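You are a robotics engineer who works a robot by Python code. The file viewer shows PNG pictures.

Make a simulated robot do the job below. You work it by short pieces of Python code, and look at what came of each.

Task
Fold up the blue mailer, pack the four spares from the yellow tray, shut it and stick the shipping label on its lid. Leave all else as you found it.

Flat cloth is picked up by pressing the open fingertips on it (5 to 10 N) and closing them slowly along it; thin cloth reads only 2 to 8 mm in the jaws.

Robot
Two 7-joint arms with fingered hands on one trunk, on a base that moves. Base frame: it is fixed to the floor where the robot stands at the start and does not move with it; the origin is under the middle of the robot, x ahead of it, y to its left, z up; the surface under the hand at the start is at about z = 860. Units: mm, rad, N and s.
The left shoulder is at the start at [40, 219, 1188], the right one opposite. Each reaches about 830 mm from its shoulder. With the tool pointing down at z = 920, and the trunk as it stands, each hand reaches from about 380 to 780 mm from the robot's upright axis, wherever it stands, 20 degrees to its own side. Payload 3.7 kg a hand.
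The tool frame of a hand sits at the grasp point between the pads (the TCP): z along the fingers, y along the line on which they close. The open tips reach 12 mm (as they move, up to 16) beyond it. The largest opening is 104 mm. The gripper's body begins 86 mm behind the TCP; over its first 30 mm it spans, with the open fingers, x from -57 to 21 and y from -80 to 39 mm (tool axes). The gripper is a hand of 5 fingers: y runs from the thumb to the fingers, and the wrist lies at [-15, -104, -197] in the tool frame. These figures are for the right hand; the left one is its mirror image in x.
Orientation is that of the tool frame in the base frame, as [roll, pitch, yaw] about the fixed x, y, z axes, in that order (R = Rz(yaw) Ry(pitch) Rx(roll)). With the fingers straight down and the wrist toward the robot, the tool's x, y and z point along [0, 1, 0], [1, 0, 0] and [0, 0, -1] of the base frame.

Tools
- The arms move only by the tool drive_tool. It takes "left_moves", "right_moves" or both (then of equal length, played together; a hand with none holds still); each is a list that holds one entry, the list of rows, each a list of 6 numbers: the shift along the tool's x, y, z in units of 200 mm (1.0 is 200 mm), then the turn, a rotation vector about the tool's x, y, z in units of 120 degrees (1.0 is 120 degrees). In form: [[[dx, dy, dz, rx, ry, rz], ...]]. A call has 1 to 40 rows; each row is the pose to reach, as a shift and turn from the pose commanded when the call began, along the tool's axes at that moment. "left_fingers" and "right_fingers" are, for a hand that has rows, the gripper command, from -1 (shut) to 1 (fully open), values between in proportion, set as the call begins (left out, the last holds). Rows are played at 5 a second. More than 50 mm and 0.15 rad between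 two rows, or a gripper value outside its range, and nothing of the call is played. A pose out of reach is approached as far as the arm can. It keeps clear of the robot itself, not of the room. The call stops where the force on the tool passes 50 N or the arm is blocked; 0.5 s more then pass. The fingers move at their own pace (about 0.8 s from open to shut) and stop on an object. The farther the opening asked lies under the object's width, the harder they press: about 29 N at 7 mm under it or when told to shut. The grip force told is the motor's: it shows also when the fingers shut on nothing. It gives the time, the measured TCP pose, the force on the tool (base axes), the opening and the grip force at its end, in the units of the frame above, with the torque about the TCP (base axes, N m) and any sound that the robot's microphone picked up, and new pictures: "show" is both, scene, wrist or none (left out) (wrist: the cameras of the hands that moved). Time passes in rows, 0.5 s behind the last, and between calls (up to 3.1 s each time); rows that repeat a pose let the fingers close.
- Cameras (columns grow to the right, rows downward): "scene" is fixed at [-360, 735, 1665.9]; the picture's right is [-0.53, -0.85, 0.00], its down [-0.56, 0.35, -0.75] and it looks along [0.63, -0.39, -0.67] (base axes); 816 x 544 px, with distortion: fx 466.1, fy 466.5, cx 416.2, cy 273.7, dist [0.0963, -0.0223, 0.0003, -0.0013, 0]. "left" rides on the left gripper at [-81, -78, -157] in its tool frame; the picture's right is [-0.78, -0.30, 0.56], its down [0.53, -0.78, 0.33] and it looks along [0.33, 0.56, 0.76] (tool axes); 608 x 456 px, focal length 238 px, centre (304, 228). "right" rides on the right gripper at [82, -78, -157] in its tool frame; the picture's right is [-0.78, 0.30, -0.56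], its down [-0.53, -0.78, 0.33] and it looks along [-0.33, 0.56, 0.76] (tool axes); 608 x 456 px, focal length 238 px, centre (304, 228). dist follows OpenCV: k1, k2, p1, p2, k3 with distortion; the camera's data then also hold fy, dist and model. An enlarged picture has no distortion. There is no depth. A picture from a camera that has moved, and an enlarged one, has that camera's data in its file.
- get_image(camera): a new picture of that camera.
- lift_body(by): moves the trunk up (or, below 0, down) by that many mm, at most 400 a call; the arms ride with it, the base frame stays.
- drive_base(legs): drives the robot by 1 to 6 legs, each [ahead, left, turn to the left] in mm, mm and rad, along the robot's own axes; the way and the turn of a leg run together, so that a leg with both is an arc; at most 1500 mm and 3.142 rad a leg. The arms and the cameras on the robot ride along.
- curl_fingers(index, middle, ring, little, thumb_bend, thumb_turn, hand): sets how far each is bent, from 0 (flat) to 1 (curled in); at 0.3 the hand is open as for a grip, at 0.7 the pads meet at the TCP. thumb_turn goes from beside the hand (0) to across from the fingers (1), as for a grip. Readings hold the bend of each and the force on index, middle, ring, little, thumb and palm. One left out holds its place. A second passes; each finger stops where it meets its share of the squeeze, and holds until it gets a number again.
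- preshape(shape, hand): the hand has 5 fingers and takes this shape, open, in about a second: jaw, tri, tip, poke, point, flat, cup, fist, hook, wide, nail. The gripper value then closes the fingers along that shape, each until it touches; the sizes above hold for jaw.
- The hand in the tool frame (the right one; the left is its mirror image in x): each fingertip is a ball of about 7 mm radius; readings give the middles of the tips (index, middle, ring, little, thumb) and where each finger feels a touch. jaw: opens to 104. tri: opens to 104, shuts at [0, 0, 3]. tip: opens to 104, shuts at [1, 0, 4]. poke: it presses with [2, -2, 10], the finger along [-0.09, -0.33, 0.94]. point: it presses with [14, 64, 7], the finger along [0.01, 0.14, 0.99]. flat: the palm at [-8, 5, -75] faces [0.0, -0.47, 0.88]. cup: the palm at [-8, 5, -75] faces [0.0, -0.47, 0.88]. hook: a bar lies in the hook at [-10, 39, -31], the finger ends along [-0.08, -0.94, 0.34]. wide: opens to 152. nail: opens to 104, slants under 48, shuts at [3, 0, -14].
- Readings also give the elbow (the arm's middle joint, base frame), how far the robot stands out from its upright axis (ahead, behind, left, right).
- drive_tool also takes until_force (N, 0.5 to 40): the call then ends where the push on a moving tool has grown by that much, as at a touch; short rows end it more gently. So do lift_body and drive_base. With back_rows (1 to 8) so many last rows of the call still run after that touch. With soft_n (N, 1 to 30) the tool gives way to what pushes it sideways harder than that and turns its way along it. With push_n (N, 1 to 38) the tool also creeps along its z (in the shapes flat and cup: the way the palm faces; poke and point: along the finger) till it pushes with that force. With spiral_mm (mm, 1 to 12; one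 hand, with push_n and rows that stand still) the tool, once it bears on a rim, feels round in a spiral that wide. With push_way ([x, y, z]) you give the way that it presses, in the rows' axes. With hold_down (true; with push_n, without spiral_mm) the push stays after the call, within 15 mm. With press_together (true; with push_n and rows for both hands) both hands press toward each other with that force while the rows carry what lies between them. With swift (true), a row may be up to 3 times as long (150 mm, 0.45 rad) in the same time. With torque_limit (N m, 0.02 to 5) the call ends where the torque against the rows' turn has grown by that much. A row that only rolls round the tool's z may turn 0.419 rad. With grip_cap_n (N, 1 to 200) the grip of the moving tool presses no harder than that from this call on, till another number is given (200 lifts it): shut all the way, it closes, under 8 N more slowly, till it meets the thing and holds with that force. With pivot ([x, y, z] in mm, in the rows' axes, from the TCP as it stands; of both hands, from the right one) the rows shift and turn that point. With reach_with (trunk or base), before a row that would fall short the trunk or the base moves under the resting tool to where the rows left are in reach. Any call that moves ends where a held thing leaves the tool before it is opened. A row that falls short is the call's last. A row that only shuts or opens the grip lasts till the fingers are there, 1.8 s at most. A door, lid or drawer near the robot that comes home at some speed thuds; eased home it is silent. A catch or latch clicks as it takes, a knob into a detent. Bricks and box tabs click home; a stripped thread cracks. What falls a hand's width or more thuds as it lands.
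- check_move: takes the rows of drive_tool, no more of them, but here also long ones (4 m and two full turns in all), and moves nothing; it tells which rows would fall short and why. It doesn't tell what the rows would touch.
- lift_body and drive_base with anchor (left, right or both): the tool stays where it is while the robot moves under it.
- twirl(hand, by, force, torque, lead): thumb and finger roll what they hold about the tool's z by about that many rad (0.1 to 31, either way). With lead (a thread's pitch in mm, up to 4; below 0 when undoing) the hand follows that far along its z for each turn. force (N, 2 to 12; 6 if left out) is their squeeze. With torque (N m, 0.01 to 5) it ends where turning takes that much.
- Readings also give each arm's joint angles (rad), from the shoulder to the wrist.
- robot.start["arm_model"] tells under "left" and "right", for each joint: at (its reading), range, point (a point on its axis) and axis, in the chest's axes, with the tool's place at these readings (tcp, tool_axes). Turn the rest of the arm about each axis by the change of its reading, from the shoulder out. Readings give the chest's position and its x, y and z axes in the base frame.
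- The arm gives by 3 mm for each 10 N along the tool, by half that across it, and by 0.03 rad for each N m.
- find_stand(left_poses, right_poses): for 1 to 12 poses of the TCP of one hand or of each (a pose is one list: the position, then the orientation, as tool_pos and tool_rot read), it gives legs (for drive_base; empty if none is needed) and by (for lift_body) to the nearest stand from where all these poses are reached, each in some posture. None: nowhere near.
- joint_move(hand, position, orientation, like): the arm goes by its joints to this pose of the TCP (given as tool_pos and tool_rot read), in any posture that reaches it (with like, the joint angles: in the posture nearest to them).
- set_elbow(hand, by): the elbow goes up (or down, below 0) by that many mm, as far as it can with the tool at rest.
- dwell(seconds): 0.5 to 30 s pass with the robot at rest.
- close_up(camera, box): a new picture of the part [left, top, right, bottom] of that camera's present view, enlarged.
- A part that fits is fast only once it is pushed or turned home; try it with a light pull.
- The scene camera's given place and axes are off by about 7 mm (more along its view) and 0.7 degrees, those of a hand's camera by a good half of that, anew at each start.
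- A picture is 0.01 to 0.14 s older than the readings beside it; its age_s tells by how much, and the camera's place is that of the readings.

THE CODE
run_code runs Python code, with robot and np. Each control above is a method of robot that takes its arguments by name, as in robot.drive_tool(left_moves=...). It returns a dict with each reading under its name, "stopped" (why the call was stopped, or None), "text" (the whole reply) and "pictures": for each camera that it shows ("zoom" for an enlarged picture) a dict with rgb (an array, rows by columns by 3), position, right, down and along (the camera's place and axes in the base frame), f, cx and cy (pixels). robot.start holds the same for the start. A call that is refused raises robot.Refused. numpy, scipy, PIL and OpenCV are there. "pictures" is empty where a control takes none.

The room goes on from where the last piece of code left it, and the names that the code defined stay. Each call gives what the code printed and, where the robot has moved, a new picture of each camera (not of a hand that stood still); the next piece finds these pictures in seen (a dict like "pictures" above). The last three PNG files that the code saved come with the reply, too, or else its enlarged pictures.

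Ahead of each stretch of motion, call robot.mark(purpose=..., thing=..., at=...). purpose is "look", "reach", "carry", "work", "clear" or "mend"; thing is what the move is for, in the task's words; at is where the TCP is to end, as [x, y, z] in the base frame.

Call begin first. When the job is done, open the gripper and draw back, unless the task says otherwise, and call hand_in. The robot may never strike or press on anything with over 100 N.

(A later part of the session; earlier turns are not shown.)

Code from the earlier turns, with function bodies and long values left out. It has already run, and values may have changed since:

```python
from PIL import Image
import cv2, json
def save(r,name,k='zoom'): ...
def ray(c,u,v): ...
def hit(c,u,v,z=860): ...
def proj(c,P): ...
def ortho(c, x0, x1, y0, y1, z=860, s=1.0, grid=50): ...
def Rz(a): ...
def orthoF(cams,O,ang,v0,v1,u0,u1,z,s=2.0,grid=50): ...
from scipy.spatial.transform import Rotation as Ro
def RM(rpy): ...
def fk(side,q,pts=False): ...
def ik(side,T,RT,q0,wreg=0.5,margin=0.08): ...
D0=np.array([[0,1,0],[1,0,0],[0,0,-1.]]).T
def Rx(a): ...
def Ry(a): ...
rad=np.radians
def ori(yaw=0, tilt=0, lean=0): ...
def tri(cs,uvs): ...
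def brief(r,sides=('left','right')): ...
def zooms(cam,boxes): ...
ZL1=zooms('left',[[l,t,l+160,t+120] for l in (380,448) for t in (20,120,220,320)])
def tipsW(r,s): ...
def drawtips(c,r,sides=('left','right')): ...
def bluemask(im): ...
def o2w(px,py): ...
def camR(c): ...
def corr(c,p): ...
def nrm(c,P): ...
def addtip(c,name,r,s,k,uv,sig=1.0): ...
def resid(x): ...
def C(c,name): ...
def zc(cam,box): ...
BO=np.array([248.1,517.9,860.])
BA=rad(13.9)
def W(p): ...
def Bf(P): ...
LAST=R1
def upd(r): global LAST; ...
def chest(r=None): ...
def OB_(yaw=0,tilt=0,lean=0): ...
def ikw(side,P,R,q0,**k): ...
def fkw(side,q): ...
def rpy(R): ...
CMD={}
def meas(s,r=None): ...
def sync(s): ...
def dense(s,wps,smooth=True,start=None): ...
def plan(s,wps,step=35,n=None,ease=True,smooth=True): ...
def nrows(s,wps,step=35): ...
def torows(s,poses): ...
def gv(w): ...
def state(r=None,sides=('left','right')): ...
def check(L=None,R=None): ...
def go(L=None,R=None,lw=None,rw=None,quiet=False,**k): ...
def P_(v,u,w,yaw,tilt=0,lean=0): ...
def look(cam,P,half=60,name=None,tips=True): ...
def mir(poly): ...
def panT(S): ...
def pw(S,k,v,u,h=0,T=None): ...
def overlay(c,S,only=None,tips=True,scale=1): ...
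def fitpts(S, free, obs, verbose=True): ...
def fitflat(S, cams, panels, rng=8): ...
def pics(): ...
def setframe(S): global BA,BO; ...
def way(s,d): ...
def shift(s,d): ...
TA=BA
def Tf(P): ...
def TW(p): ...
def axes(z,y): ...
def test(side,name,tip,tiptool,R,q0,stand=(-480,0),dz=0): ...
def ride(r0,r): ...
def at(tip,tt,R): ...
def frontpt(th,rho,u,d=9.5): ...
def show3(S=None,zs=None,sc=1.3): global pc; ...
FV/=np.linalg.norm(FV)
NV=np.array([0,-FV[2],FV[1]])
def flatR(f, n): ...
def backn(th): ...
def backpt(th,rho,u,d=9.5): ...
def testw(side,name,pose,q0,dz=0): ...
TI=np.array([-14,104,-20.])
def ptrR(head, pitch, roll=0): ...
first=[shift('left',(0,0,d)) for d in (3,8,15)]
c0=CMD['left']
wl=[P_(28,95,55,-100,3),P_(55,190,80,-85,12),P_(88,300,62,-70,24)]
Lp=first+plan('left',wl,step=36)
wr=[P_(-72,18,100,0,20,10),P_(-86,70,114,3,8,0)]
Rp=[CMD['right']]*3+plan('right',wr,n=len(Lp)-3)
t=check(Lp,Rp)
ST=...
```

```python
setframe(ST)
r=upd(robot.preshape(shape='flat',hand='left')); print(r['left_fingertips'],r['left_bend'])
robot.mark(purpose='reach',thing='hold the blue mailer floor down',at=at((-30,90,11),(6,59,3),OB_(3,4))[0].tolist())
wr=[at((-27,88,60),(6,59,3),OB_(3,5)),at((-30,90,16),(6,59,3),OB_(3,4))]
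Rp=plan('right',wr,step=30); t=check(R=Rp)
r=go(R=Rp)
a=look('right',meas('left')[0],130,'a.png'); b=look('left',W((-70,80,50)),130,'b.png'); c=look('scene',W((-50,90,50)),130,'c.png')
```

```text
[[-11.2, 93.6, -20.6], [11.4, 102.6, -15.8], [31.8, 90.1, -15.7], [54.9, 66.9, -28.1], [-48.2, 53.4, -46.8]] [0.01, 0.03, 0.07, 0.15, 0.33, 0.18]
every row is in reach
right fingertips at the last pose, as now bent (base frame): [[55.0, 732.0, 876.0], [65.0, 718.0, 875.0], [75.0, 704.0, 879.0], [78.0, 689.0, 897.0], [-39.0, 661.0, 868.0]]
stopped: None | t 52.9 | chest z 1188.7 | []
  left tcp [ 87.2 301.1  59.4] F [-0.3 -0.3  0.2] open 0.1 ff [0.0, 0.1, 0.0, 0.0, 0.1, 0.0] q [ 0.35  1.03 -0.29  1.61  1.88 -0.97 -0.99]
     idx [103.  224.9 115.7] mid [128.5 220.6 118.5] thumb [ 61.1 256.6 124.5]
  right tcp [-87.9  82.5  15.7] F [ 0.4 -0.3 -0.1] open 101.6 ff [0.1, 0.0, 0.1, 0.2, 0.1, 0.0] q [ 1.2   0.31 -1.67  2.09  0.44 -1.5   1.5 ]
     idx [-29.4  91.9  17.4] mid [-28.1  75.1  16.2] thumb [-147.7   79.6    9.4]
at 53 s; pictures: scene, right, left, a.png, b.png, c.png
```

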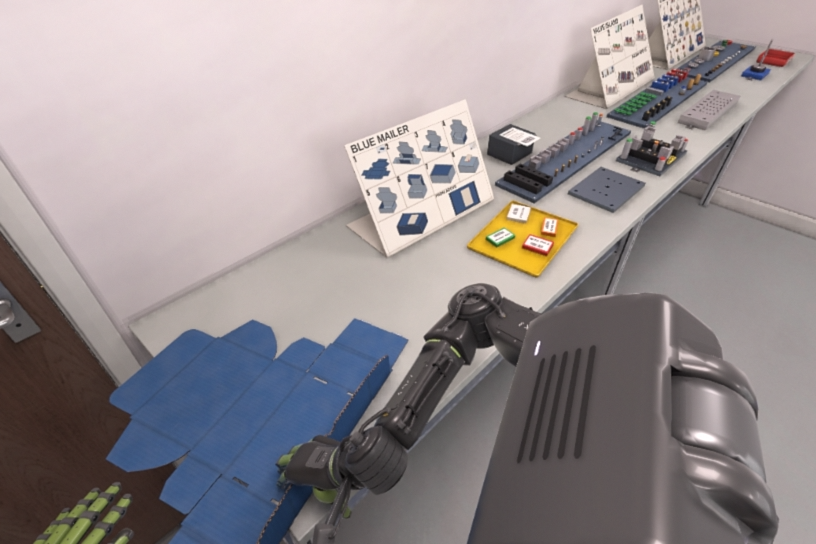

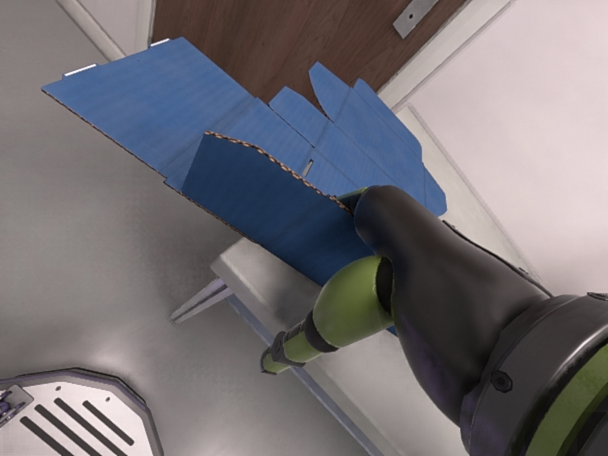

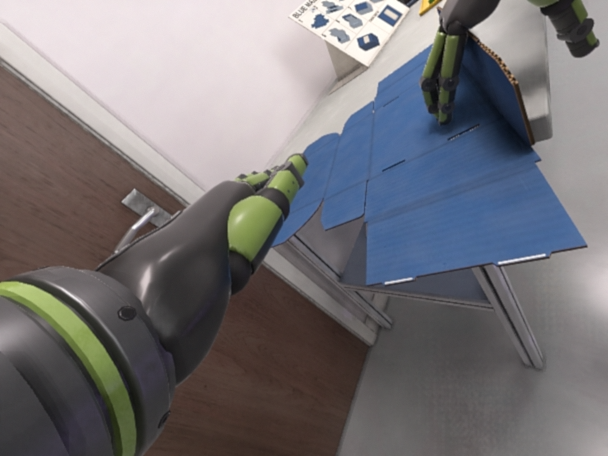

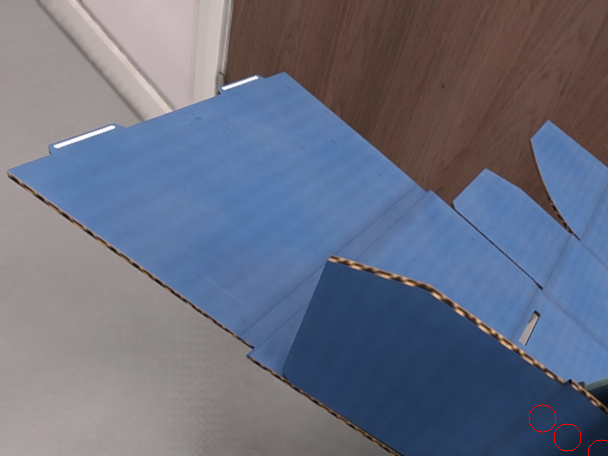

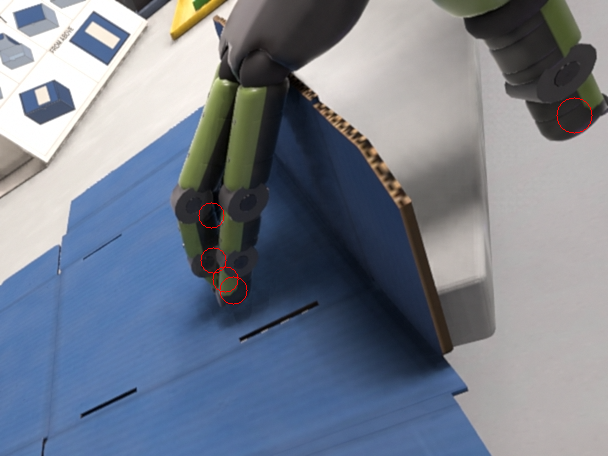

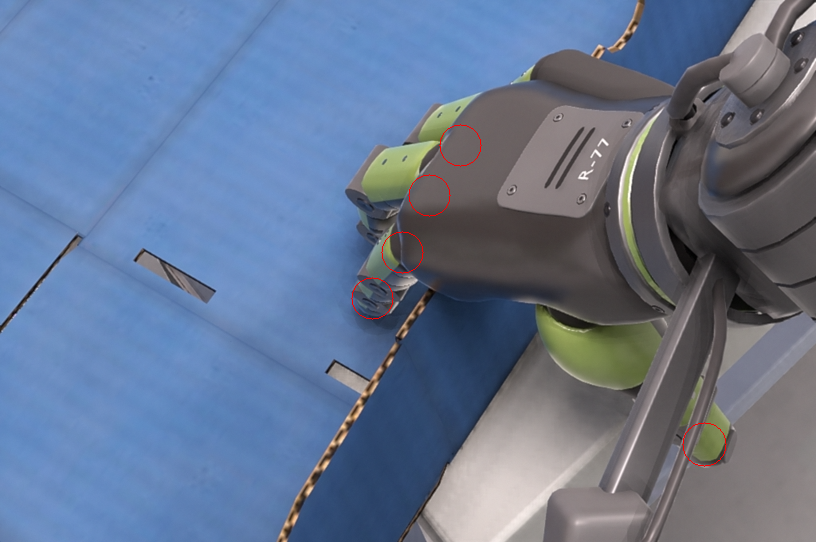

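```python
robot.mark(purpose='work',thing='hold the blue mailer floor down',at=shift('right',(0,0,-6))[0].tolist())
r=go(R=[shift('right',(0,0,-3))]+[shift('right',(0,0,-6))]*5,push_n=20,hold_down=True,push_way=way('right',(0,0,-1)))
robot.mark(purpose='reach',thing='back wall of the blue mailer',at=at((146,105,-13),(-11.2,93.6,-20.6),ptrR(-78,0))[0].tolist())
r=upd(robot.curl_fingers(hand='left',thumb_bend=0.65,thumb_turn=0.97)); print(r['left_fingertips'])
TI=np.array(r['left_fingertips'][0])
zs=zc('scene',[60,300,440,544]); ST=fitflat(ST,[zs],['back','lid','tuck','eBR','dustR','outR','inR'],6); setframe(ST)
print(np.round(Rz(-BA)@ptrR(-90,0,8)@[-1,0,0],2))
wl=[at((125,222,70),TI,ptrR(-74,3,-3)),at((143,212,10),TI,ptrR(-77,2,-7)),at((145,198,-16),TI,ptrR(-78,1,-8)),at((146,150,-16),TI,ptrR(-78,1,-8)),at((146,104,-14),TI,ptrR(-78,1,-8))]
Lp=plan('left',wl,step=26); t=check(L=Lp)
```

```text
stopped: None | t 54.5 | chest z 1188.1 | []
  left tcp [ 86.  301.9  60. ] F [ 0.4  0.5 -0.3] open 0.1 ff [0.0, 0.0, 0.0, 0.1, 0.0, 0.1] q [ 0.35  1.03 -0.29  1.6   1.88 -0.97 -0.99]
     idx [101.8 225.7 116.3] mid [127.3 221.4 119.1] thumb [ 59.8 257.3 125. ]
  right tcp [-87.7  82.6   7.2] F [-5.7 -1.9 21.5] open 101.3 ff [0.1, 18.5, 0.0, 0.7, 0.0, 2.4] q [ 1.17  0.3  -1.7   2.08  0.36 -1.49  1.52]
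     idx [-29.3  91.8  11.5] mid [-28.   75.   10.4] thumb [-147.1   79.9   -1.7]
[[-11.2, 93.0, -21.4], [11.3, 105.8, -18.9], [33.1, 97.5, -23.1], [54.6, 73.9, -33.1], [-68.9, -10.9, -20.0]]
flat fit 167 pts, median res 0.29 {'x': np.float64(127.26), 'y': np.float64(669.6), 'a': np.float64(30.99)}
[-0.99  0.   -0.14]
every row is in reach
left fingertips at the last pose, as now bent (base frame): [[197.0, 836.0, 841.0], [222.0, 842.0, 841.0], [231.0, 864.0, 838.0], [229.0, 898.0, 833.0], [87.0, 860.0, 802.0]]
at 57 s; pictures: scene, right, left, 188_zoom.png
```

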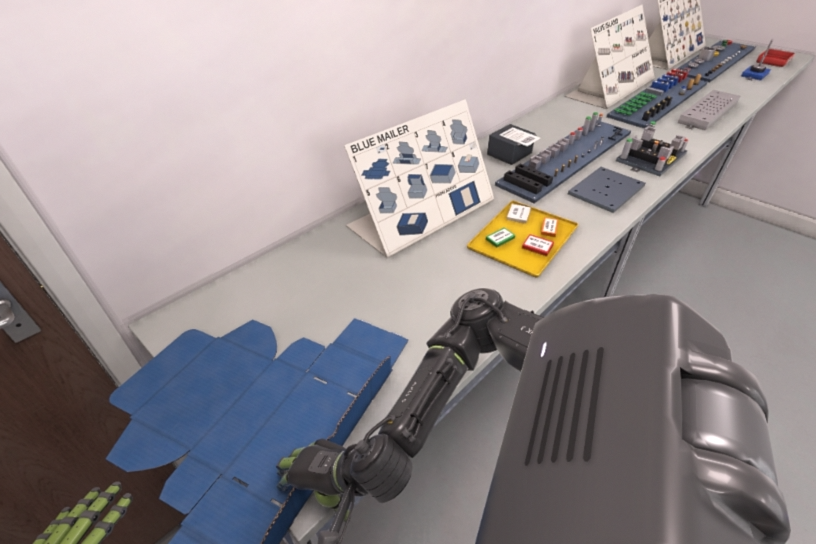

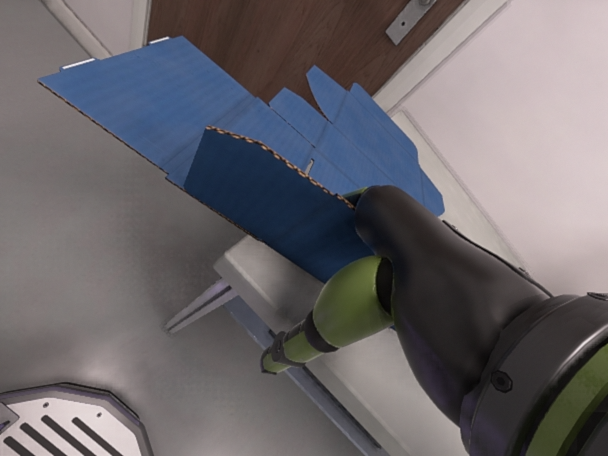

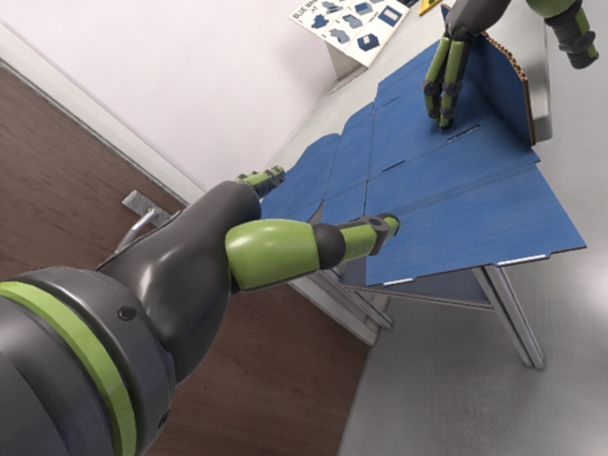

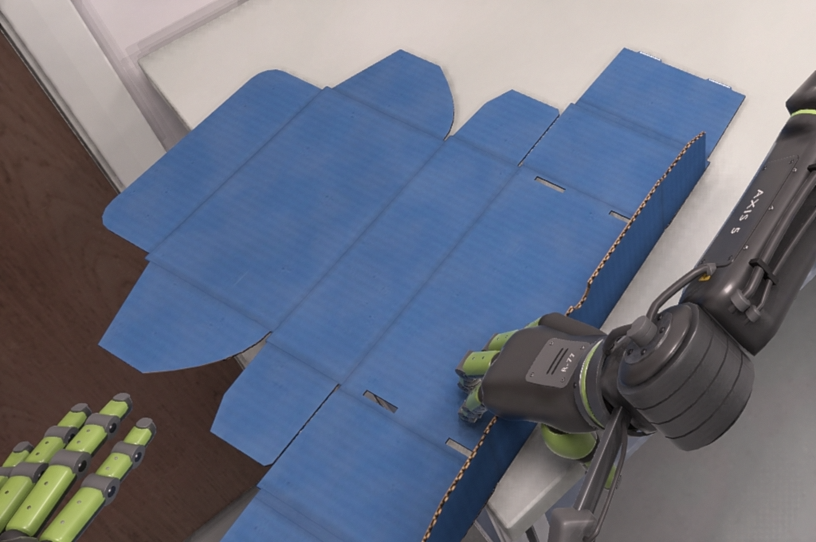

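```python
c=C(robot.get_image(camera='left')['pictures']['left'],'left')
Image.fromarray(cv2.resize(drawtips(c,LAST),None,fx=1.5,fy=1.5)).save('a.png')
print(LAST['left_bend'],LAST['text'][:300])
```

```text
[0.01, 0.0, 0.0, 0.02, 0.68, 0.31] clock: 56.5
left_tool_pos: [47.2, 972.7, 917.6]
left_tool_rot: [2.734, -0.002, 0.891]
left_contact_force: [0.2, 0.2, 0.1]
left_mean force: [0.06, -0.07, 0.08]
left_ft_torque: [0.0, 0.0, 0.0]
left_gripper_width: 104.1
left_gripper_force: 0.0
left_shape: fingers
left_bend: [0.01, 0.0, 0.0, 0.02, 0.68,
at 57 s; pictures: a.png
```

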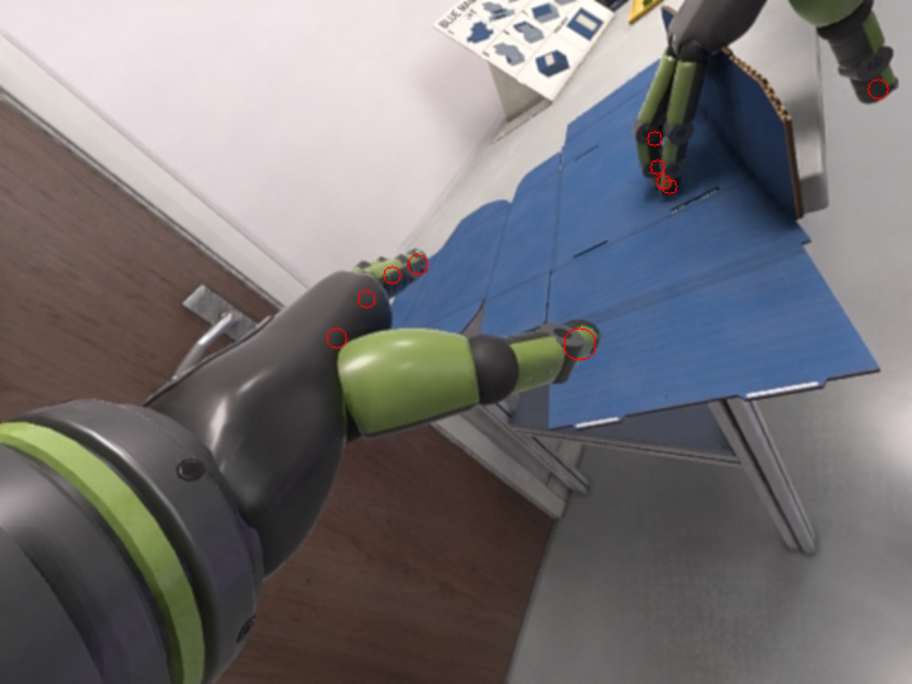

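```python
r=upd(robot.curl_fingers(hand='left',thumb_bend=0.7,thumb_turn=1.0)); print(r['left_fingertips'],r['left_bend'],r['stopped']); state()
```

```text
[[-11.7, 94.2, -21.4], [11.3, 105.8, -18.9], [33.1, 97.5, -23.1], [54.5, 73.4, -34.4], [-67.8, -9.3, -15.9]] [0.01, 0.0, 0.0, 0.02, 0.34, 0.32] None
stopped: None | t 57.8 | chest z 1188.1 | []
  left tcp [ 87.6 301.3  57.5] F [-0.3  0.3 -0.2] open 102.6 ff [0.0, 0.0, 0.0, 0.1, 0.0, 0.1] q [ 0.36  1.03 -0.29  1.6   1.88 -0.97 -0.99]
     idx [103.4 223.9 114.2] mid [129.  220.8 116.5] thumb [ 18.8 291.9  68.3]
  right tcp [-86.8  83.2   7.1] F [-4.6 -2.  19.6] open 101.9 ff [0.0, 16.2, 0.0, 0.7, 0.0, 3.3] q [ 1.17  0.31 -1.7   2.08  0.36 -1.49  1.52]
     idx [-28.4  92.6  11.4] mid [-26.3  74.8  10.4] thumb [-146.2   80.3   -1.8]
at 58 s; pictures: scene
```

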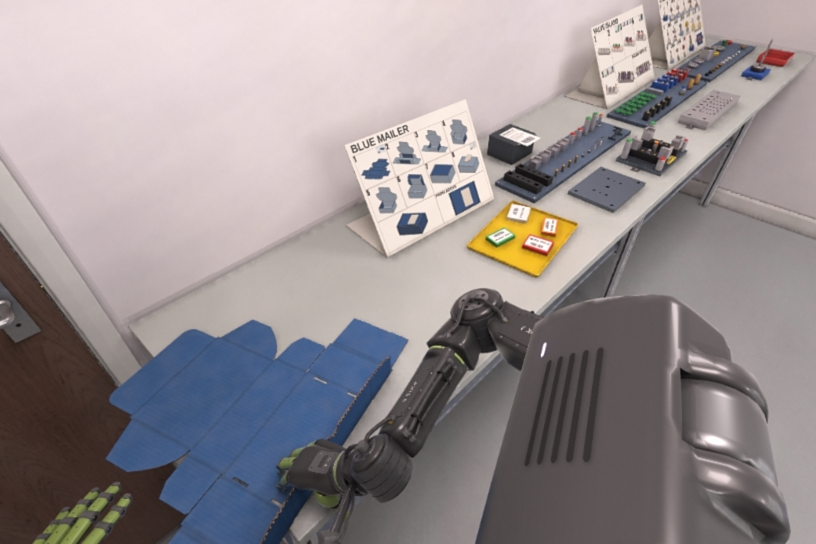

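```python
robot.mark(purpose='mend',thing='left hand shape for the back wall',at=meas('left')[0].tolist())
r=upd(robot.preshape(shape='jaw',hand='left')); print(r['left_fingertips'],r['left_bend'])
r=upd(robot.curl_fingers(hand='left',index=0.0,middle=0.0,ring=0.9,little=0.9,thumb_bend=0.65)); print(r['left_fingertips'],r['left_bend']); state()
```

```text
[[-5.6, 55.7, 3.6], [10.6, 61.2, 2.5], [28.1, 65.9, -1.4], [45.5, 59.5, -21.2], [-4.1, -59.3, 2.3]] [0.31, 0.29, 0.26, 0.26, 0.33, 0.95]
[[-8.4, 76.1, -5.8], [10.8, 101.0, -15.5], [26.5, 6.4, -4.7], [41.4, 8.5, -11.4], [-6.6, -15.1, 4.3]] [0.17, 0.04, 0.72, 0.7, 0.45, 0.98]
stopped: None | t 60.0 | chest z 1188.7 | []
  left tcp [ 87.6 301.3  57.5] F [-0.2  0.2  0.2] open 76.7 ff [0.0, 0.0, 0.1, 0.0, 0.0, 0.0] q [ 0.36  1.03 -0.29  1.6   1.88 -0.97 -0.99]
     idx [103.  234.8  92.8] mid [127.5 223.5 111.5] thumb [ 77.3 310.5  47.6]
  right tcp [-88.4  82.5   7.1] F [-3.2 -1.5 19.9] open 101.5 ff [0.0, 17.1, 0.1, 0.3, 0.0, 2.1] q [ 1.17  0.31 -1.7   2.08  0.35 -1.49  1.52]
     idx [-30.   92.   11.5] mid [-29.1  74.   10.2] thumb [-147.8   79.6   -1.9]
at 60 s; pictures: scene, left
```

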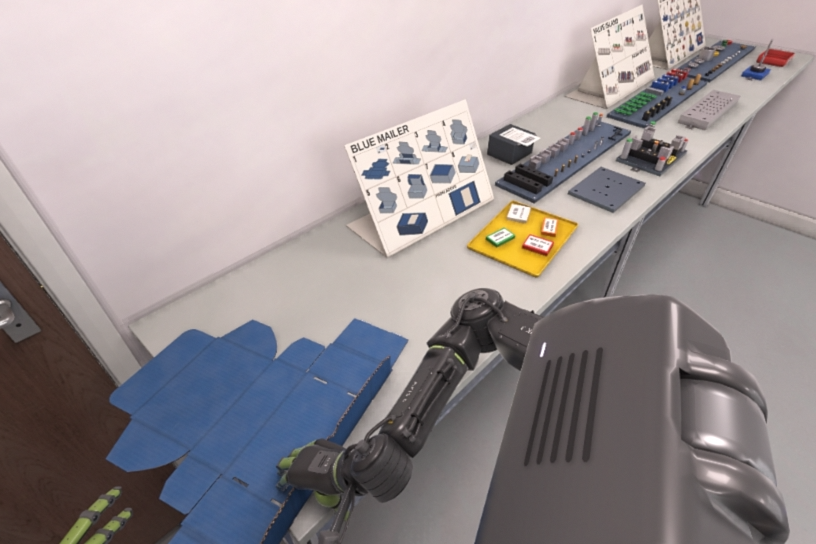

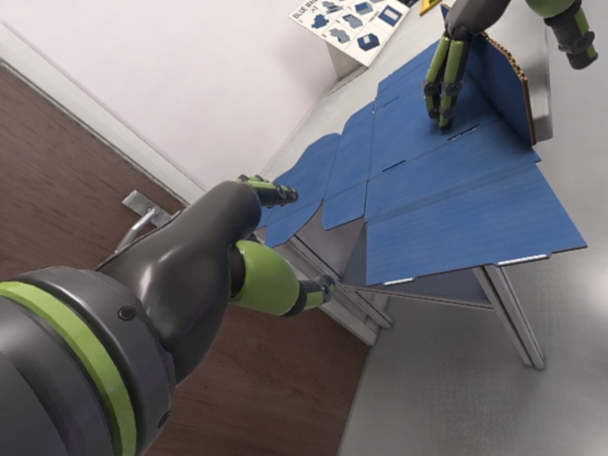

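```python
sync('left'); TI=np.array([-11.2,93,-21])
robot.mark(purpose='reach',thing='back wall of the blue mailer',at=at((146,100,-14),TI,ptrR(-78,1,-8))[0].tolist())
wl=[at((130,226,75),TI,ptrR(-74,3,-3)),at((143,220,20),TI,ptrR(-77,2,-7)),at((145,208,-17),TI,ptrR(-78,1,-8))]
Lp=plan('left',wl,step=26); t=check(L=Lp)
r=go(L=Lp); print(r['left_fingertips'],r['left_bend'])
show3(ST,zc('scene',[40,380,290,544]))
```

```text
every row is in reach
left fingertips at the last pose, as now bent (base frame): [[138.0, 928.0, 824.0], [167.0, 930.0, 840.0], [119.0, 994.0, 786.0], [130.0, 1006.0, 792.0], [83.0, 981.0, 774.0]]
stopped: None | t 62.4 | chest z 1188.7 | []
  left tcp [132.9 278.6 -78.7] F [-0.1 -0.2  0.6] open 100.3 ff [0.0, 0.1, 0.0, 0.1, 0.0, 0.0] q [ 0.68  0.6  -0.4   0.67  1.9  -1.32 -1.58]
     idx [145.6 205.6 -11.6] mid [170.3 199.1 -15.2] thumb [122.7 288.2 -88.4]
  right tcp [-85.7  81.9   7.9] F [-4.7 -1.  20.2] open 101.5 ff [0.0, 17.6, 0.0, 0.4, 0.0, 2.1] q [ 1.17  0.3  -1.7   2.08  0.35 -1.49  1.52]
     idx [-27.4  91.6  12.4] mid [-26.4  73.7  11. ] thumb [-145.1   78.8   -1.2]
[[-12.2, 96.1, -24.9], [10.9, 106.1, -19.4], [23.0, -16.8, -44.7], [34.1, -15.7, -44.9], [-6.6, -15.1, 4.3]] [0.0, 0.01, 0.91, 0.88, 0.66, 0.97]
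at 62 s; pictures: scene, left, b.png, c.png
```

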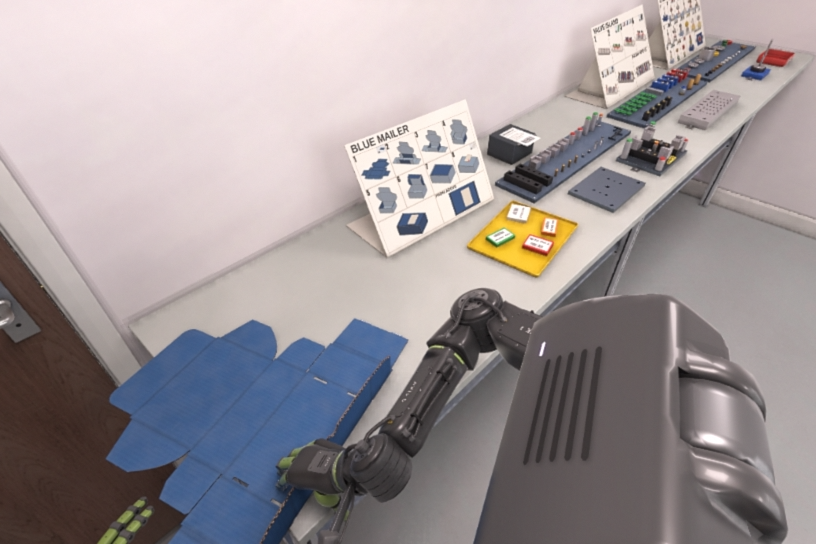

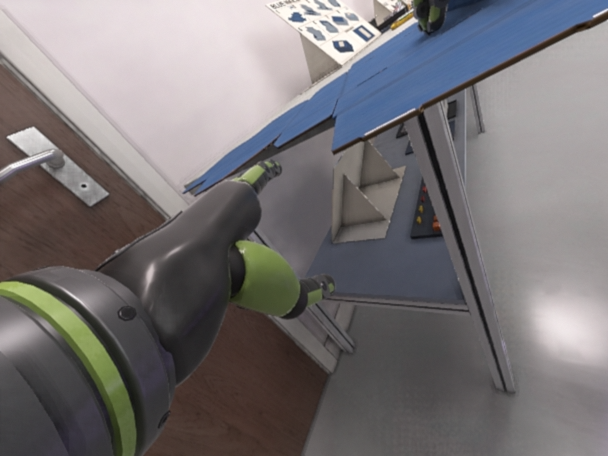

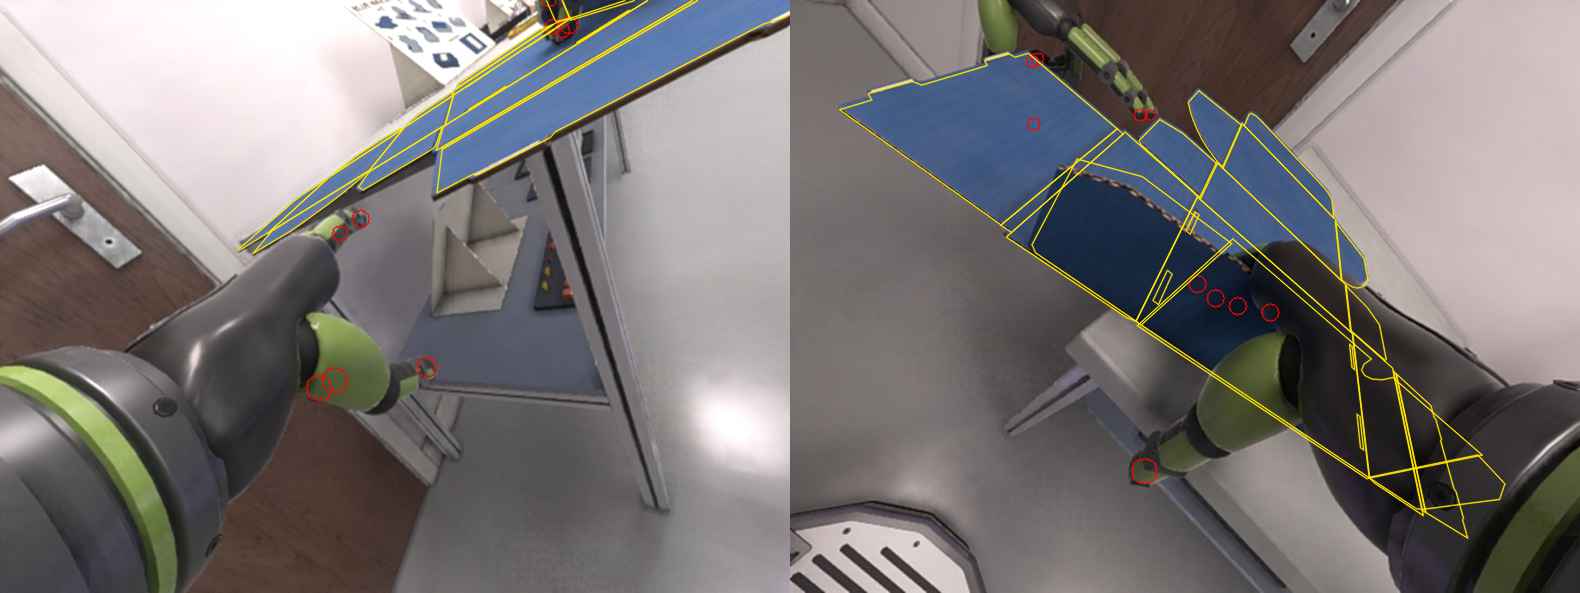

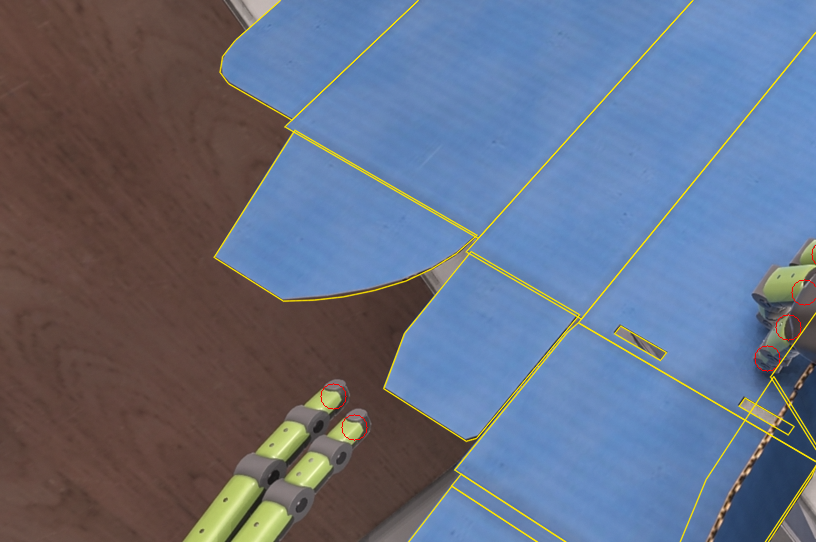

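```python
zs=zc('scene',[40,380,290,544]); zr_=look('right',W((140,260,0)),110,'a.png')
P,R=meas('left')
def toolhit(c,uv,x,s='left'):
    P,R=meas(s); o=R.T@(c['position']-P); d=R.T@ray(c,*uv); return o+d*(x-o[0])/d[0]
print('idx DIP',toolhit(zs,(344,456),-21.5),'PIP',toolhit(zs,(301,503),-23),'mid DIP',toolhit(zs,(318,426),1.5),'PIP',toolhit(zs,(273,474),-1))
```

```text
idx DIP [-21.5         85.83389407 -37.54724633] PIP [-23.          67.26371059 -57.86524392] mid DIP [  1.5         94.81479702 -34.45852   ] PIP [ -1.          75.36941549 -56.51668202]
at 62 s; pictures: a.png
```

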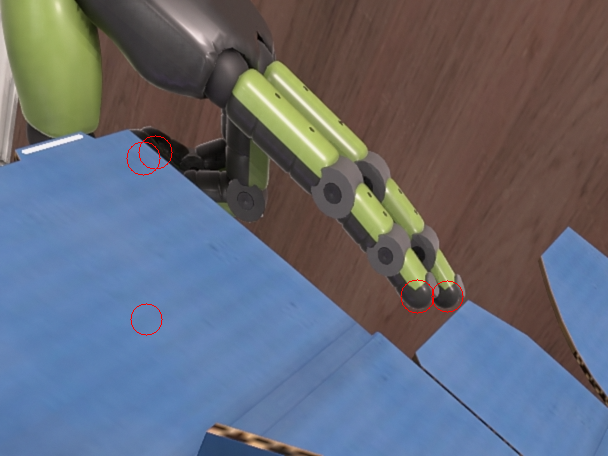

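```python
TI=np.array([-12.2,96.1,-24.9])
q=np.array(LAST['left_joint angles'])
for th,rho,hd,pi,ro in ((-7,66,-82,-10,-10),(20,68,-84,-13,-10),(55,68,-90,-5,-10),(90,68,-98,8,-10),(138,68,-95,25,0)):
    q=testw('left',th,at(backpt(th,rho,107),TI,ptrR(hd,pi,ro)),q,-80)
testw('right','H1',CMD['right'],LAST['right_joint angles'],-80)
robot.mark(purpose='reach',thing='back wall of the blue mailer',at=meas('left')[0].tolist())
r=upd(robot.lift_body(by=-80,anchor='both')); state()
sync('left'); sync('right')
tm=tipsW(r,'right')[1]; P,R=CMD['right']
def rotabout(pose,c,axis,deg):
    Q=Ro.from_rotvec(Rz(BA)@np.array(axis,float)*rad(deg)).as_matrix(); return (c+Q@(pose[0]-c),Q@pose[1])
robot.mark(purpose='work',thing='hold the blue mailer floor down',at=P.tolist())
r=go(R=[rotabout(CMD['right'],tm,(1,0,0),-d) for d in (1.5,3,4.5,5.5,5.5,5.5)],push_n=22,hold_down=True,push_way=way('right',(0,0,-1)))
zs=zc('scene',[60,300,440,544]); ST=fitflat(ST,[zs],['back','lid','tuck','eBR','dustR','outR','inR'],6); setframe(ST)
```

```text
left -7 [ 0.73  0.46 -0.4   0.76  1.95 -1.29 -1.47] err 0.0 0.0 elbow [-144.  416.   48.] wrist [140. 373. -10.]
left 20 [ 0.78  0.45 -0.39  0.73  1.98 -1.35 -1.47] err 0.0 0.0 elbow [-134.  411.   59.] wrist [153. 373.   8.]
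left 55 [ 0.84  0.54 -0.46  0.91  1.91 -1.42 -1.27] err 0.0 0.0 elbow [-127.  433.   79.] wrist [160. 369.  81.]
left 90 [ 0.94  0.61 -0.57  1.08  1.81 -1.54 -1.09] err 0.0 0.0 elbow [-115.  447.  107.] wrist [157. 348. 157.]
left 138 [ 0.89  0.75 -0.63  1.58  1.59 -1.49 -0.81] err 0.0 0.0 elbow [-133.  490.  112.] wrist [ 77. 313. 215.]
right H1 [ 1.29  0.29 -1.56  2.15  0.55 -1.6   1.48] err 0.0 0.0 elbow [-231. -230.  165.] wrist [-212.   62.  184.]
stopped: None | t 64.3 | chest z 1108.1 | []
  left tcp [132.3 280.6 -77.3] F [0.2 0.3 0. ] open 100.3 ff [0.1, 0.0, 0.0, 0.0, 0.1, 0.0] q [ 0.66  0.74 -0.42  1.    1.94 -1.29 -1.31]
     idx [144.9 207.6 -10.2] mid [169.6 201.1 -13.8] thumb [122.1 290.2 -87. ]
  right tcp [-86.4  81.8   7.5] F [-2.3  0.6 19.3] open 101.5 ff [0.0, 15.3, 0.1, 0.4, 0.1, 3.5] q [ 1.31  0.3  -1.56  2.17  0.57 -1.61  1.48]
     idx [-28.   91.5  11.9] mid [-25.5  73.3  10.2] thumb [-145.8   78.6   -1.5]
stopped: None | t 65.8 | chest z 1108.0 | []
  left tcp [132.  280.7 -77.8] F [-0.3 -0.4  0.4] open 100.3 ff [0.1, 0.1, 0.0, 0.1, 0.0, 0.0] q [ 0.66  0.74 -0.42  1.    1.94 -1.29 -1.31]
     idx [144.6 207.6 -10.7] mid [169.3 201.2 -14.3] thumb [121.7 290.3 -87.5]
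  right tcp [-85.8  81.5   7.7] F [-3.2 -1.4 22.3] open 101.5 ff [0.0, 13.7, 0.0, 0.0, 0.1, 9.1] q [ 1.34  0.25 -1.58  2.14  0.58 -1.67  1.46]
     idx [-27.4  91.7  11.2] mid [-26.3  73.8  10.5] thumb [-145.1   77.4   -1. ]
flat fit 167 pts, median res 0.27 {'x': np.float64(127.28), 'y': np.float64(669.59), 'a': np.float64(30.97)}
at 66 s; pictures: scene, right, 209_zoom.png
```

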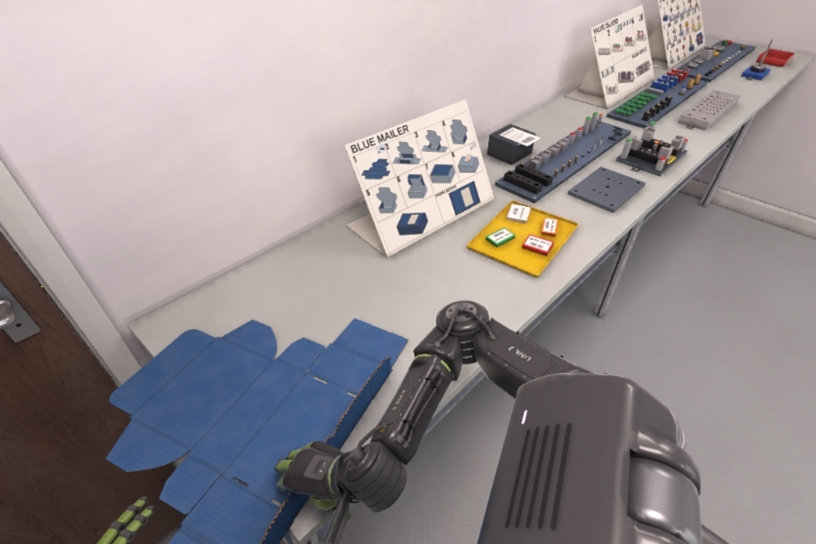

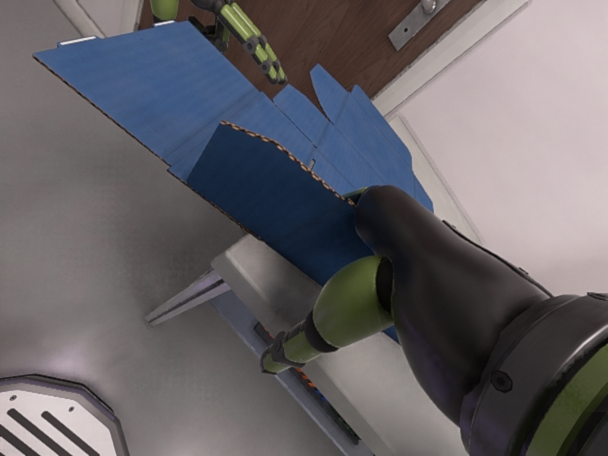

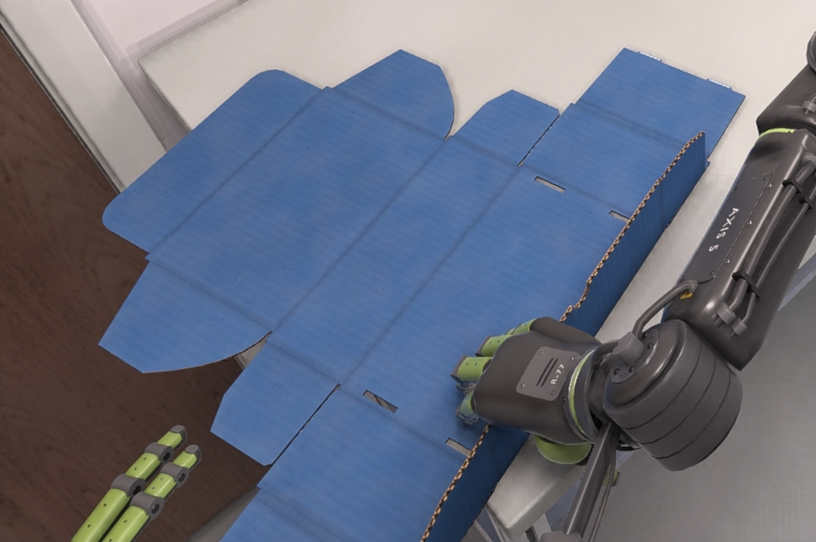

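```python
wl=[at((143,192,-20),TI,ptrR(-79,-5,-9)),at((143,150,-22),TI,ptrR(-81,-10,-10)),at((143,112,-21),TI,ptrR(-82,-10,-10)),at((143.5,106,-12),TI,ptrR(-82,-11,-10))]
a=plan('left',wl,step=22); c0=CMD['left']; CMD['left']=a[-1]
b=plan('left',[at(backpt(th,68,106),TI,ptrR(hd,pi,-10)) for th,hd,pi in ((8,-83,-13),(20,-85,-13),(35,-88,-11))],step=10); CMD['left']=c0
Lp=a+b; t=check(L=Lp)
if 'every row' in t:
    robot.mark(purpose='work',thing='fold up the back wall of the blue mailer',at=Lp[-1][0].tolist())
    r=go(L=Lp+Lp[-1:]); print(r['left_fingertips'])
    zs=zc('scene',[40,280,440,544]); ST=fitflat(ST,[zs],['outR','inR'],6); ST['back']=33; ST['front']=90; show3(ST,zs)
```

```text
every row is in reach
left fingertips at the last pose, as now bent (base frame): [[191.0, 831.0, 893.0], [217.0, 833.0, 890.0], [161.0, 929.0, 831.0], [170.0, 937.0, 834.0], [148.0, 884.0, 800.0]]
stopped: None | t 69.3 | chest z 1108.6 | []
  left tcp [139.  163.5 -49.5] F [ 3.4  0.9 -3.1] open 94.8 ff [4.7, 0.0, 0.0, 0.0, 0.0, 0.1] q [ 0.83  0.47 -0.41  0.74  1.96 -1.41 -1.42]
     idx [140.7 104.   24.1] mid [165.8  94.   31.9] thumb [130.1 172.4 -61. ]
  right tcp [-86.   83.8   7.2] F [-2.6  0.5 22.7] open 101.5 ff [0.0, 13.0, 0.1, 0.0, 0.0, 9.3] q [ 1.34  0.24 -1.58  2.14  0.58 -1.68  1.46]
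     idx [-27.7  94.3  10.9] mid [-28.2  75.8  11.2] thumb [-145.3   79.5   -1.7]
[[-12.0, 92.0, -18.6], [11.3, 107.6, -21.6], [23.2, -17.2, -44.5], [34.1, -14.7, -49.0], [-6.6, -15.1, 4.3]]
flat fit 67 pts, median res 0.48 {'x': np.float64(127.92), 'y': np.float64(669.6), 'a': np.float64(30.81)}
at 70 s; pictures: scene, left, b.png, c.png
```

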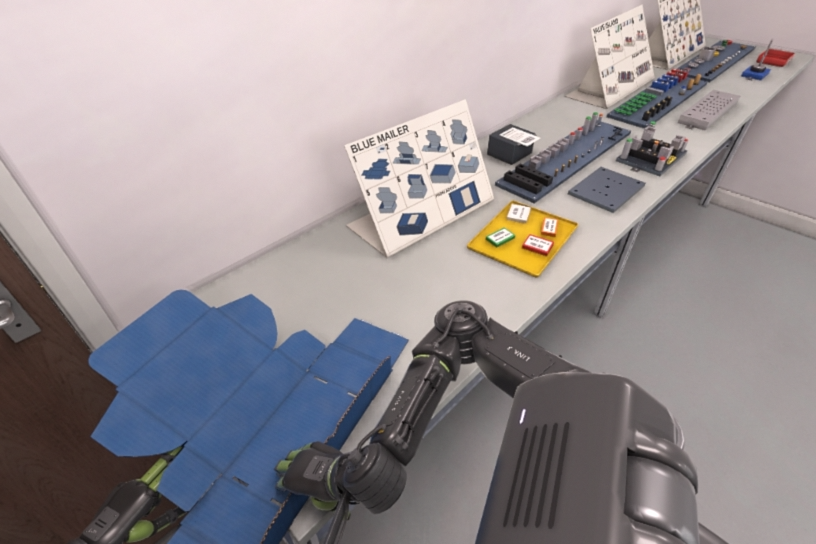

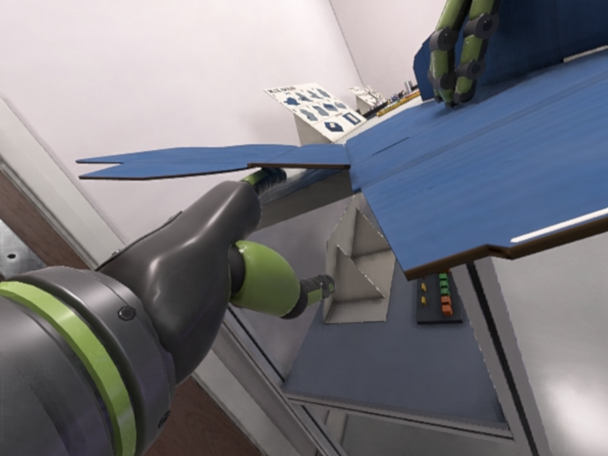

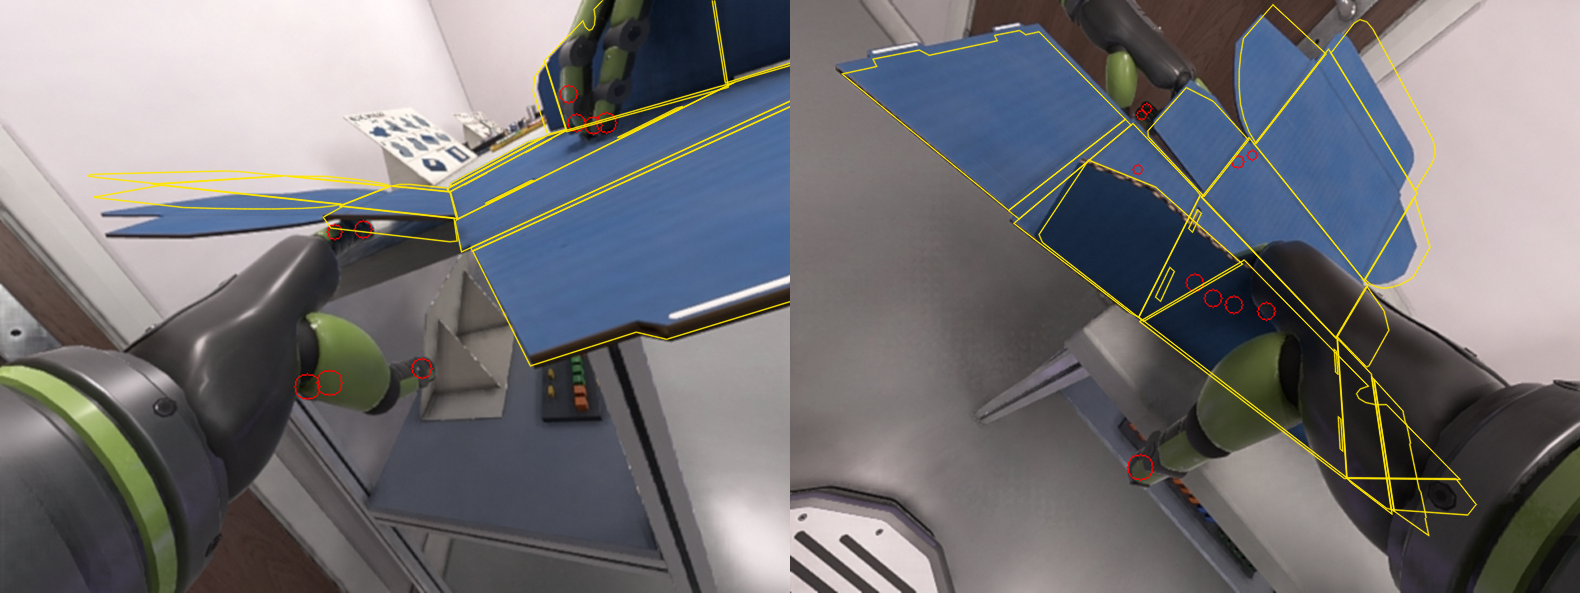

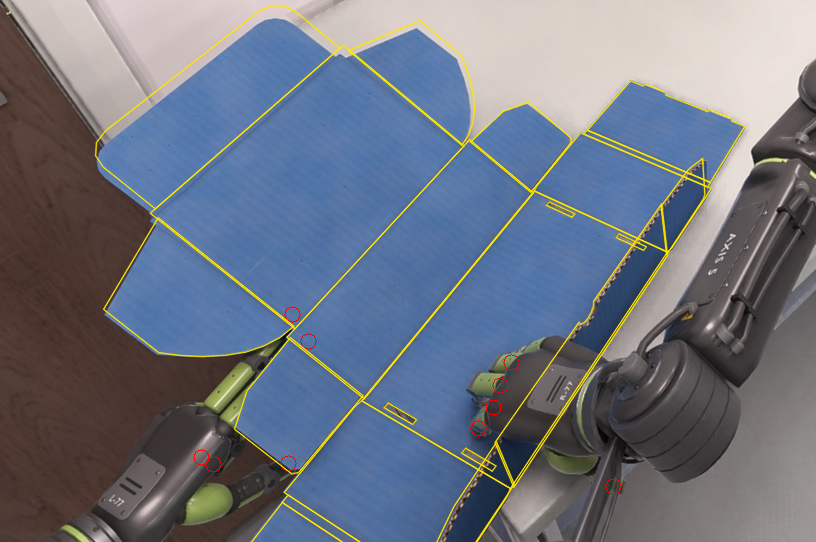

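```python
Lp=plan('left',[at(backpt(th,rho,105),TI,ptrR(hd,pi,ro)) for th,rho,hd,pi,ro in ((48,69,-90,-5,-9),(62,70,-93,2,-8),(76,70,-96,9,-6),(90,69,-98,15,-5),(106,68,-98,21,-3))],step=16)
t=check(L=Lp)
if 'every row' in t:
    r=go(L=Lp+Lp[-1:]); print(r['left_fingertips'])
    zs=zc('scene',[40,280,440,544]); ST=fitflat(ST,[zs],['outR','inR'],6); ST['back']=100; show3(ST,zs)
```

```text
every row is in reach
left fingertips at the last pose, as now bent (base frame): [[130.0, 797.0, 923.0], [156.0, 793.0, 926.0], [116.0, 913.0, 933.0], [127.0, 916.0, 938.0], [91.0, 893.0, 887.0]]
stopped: None | t 73.5 | chest z 1108.7 | []
  left tcp [ 91.2 195.6  31. ] F [ 3.4  0.4 -0.7] open 103.6 ff [2.9, 0.0, 0.0, 0.0, 0.0, 0.0] q [ 1.01  0.69 -0.68  1.33  1.67 -1.52 -0.94]
     idx [ 67.8 102.3  71.2] mid [92.5 90.4 64.2] thumb [ 85.9 210.8  25.3]
  right tcp [-86.4  82.1   7.8] F [-2.9  0.1 22.3] open 101.5 ff [0.0, 10.5, 0.1, 0.1, 0.1, 11.3] q [ 1.34  0.24 -1.58  2.14  0.59 -1.69  1.46]
     idx [-28.  92.  11.] mid [-26.9  74.4  11.4] thumb [-145.8   78.2   -0.6]
[[-14.9, 99.2, -28.2], [11.3, 107.6, -21.6], [23.2, -17.2, -44.5], [34.1, -14.7, -49.0], [-6.6, -15.1, 4.3]]
flat fit 65 pts, median res 0.29 {'x': np.float64(127.93), 'y': np.float64(669.73), 'a': np.float64(30.58)}
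at 74 s; pictures: scene, left, b.png, c.png
```

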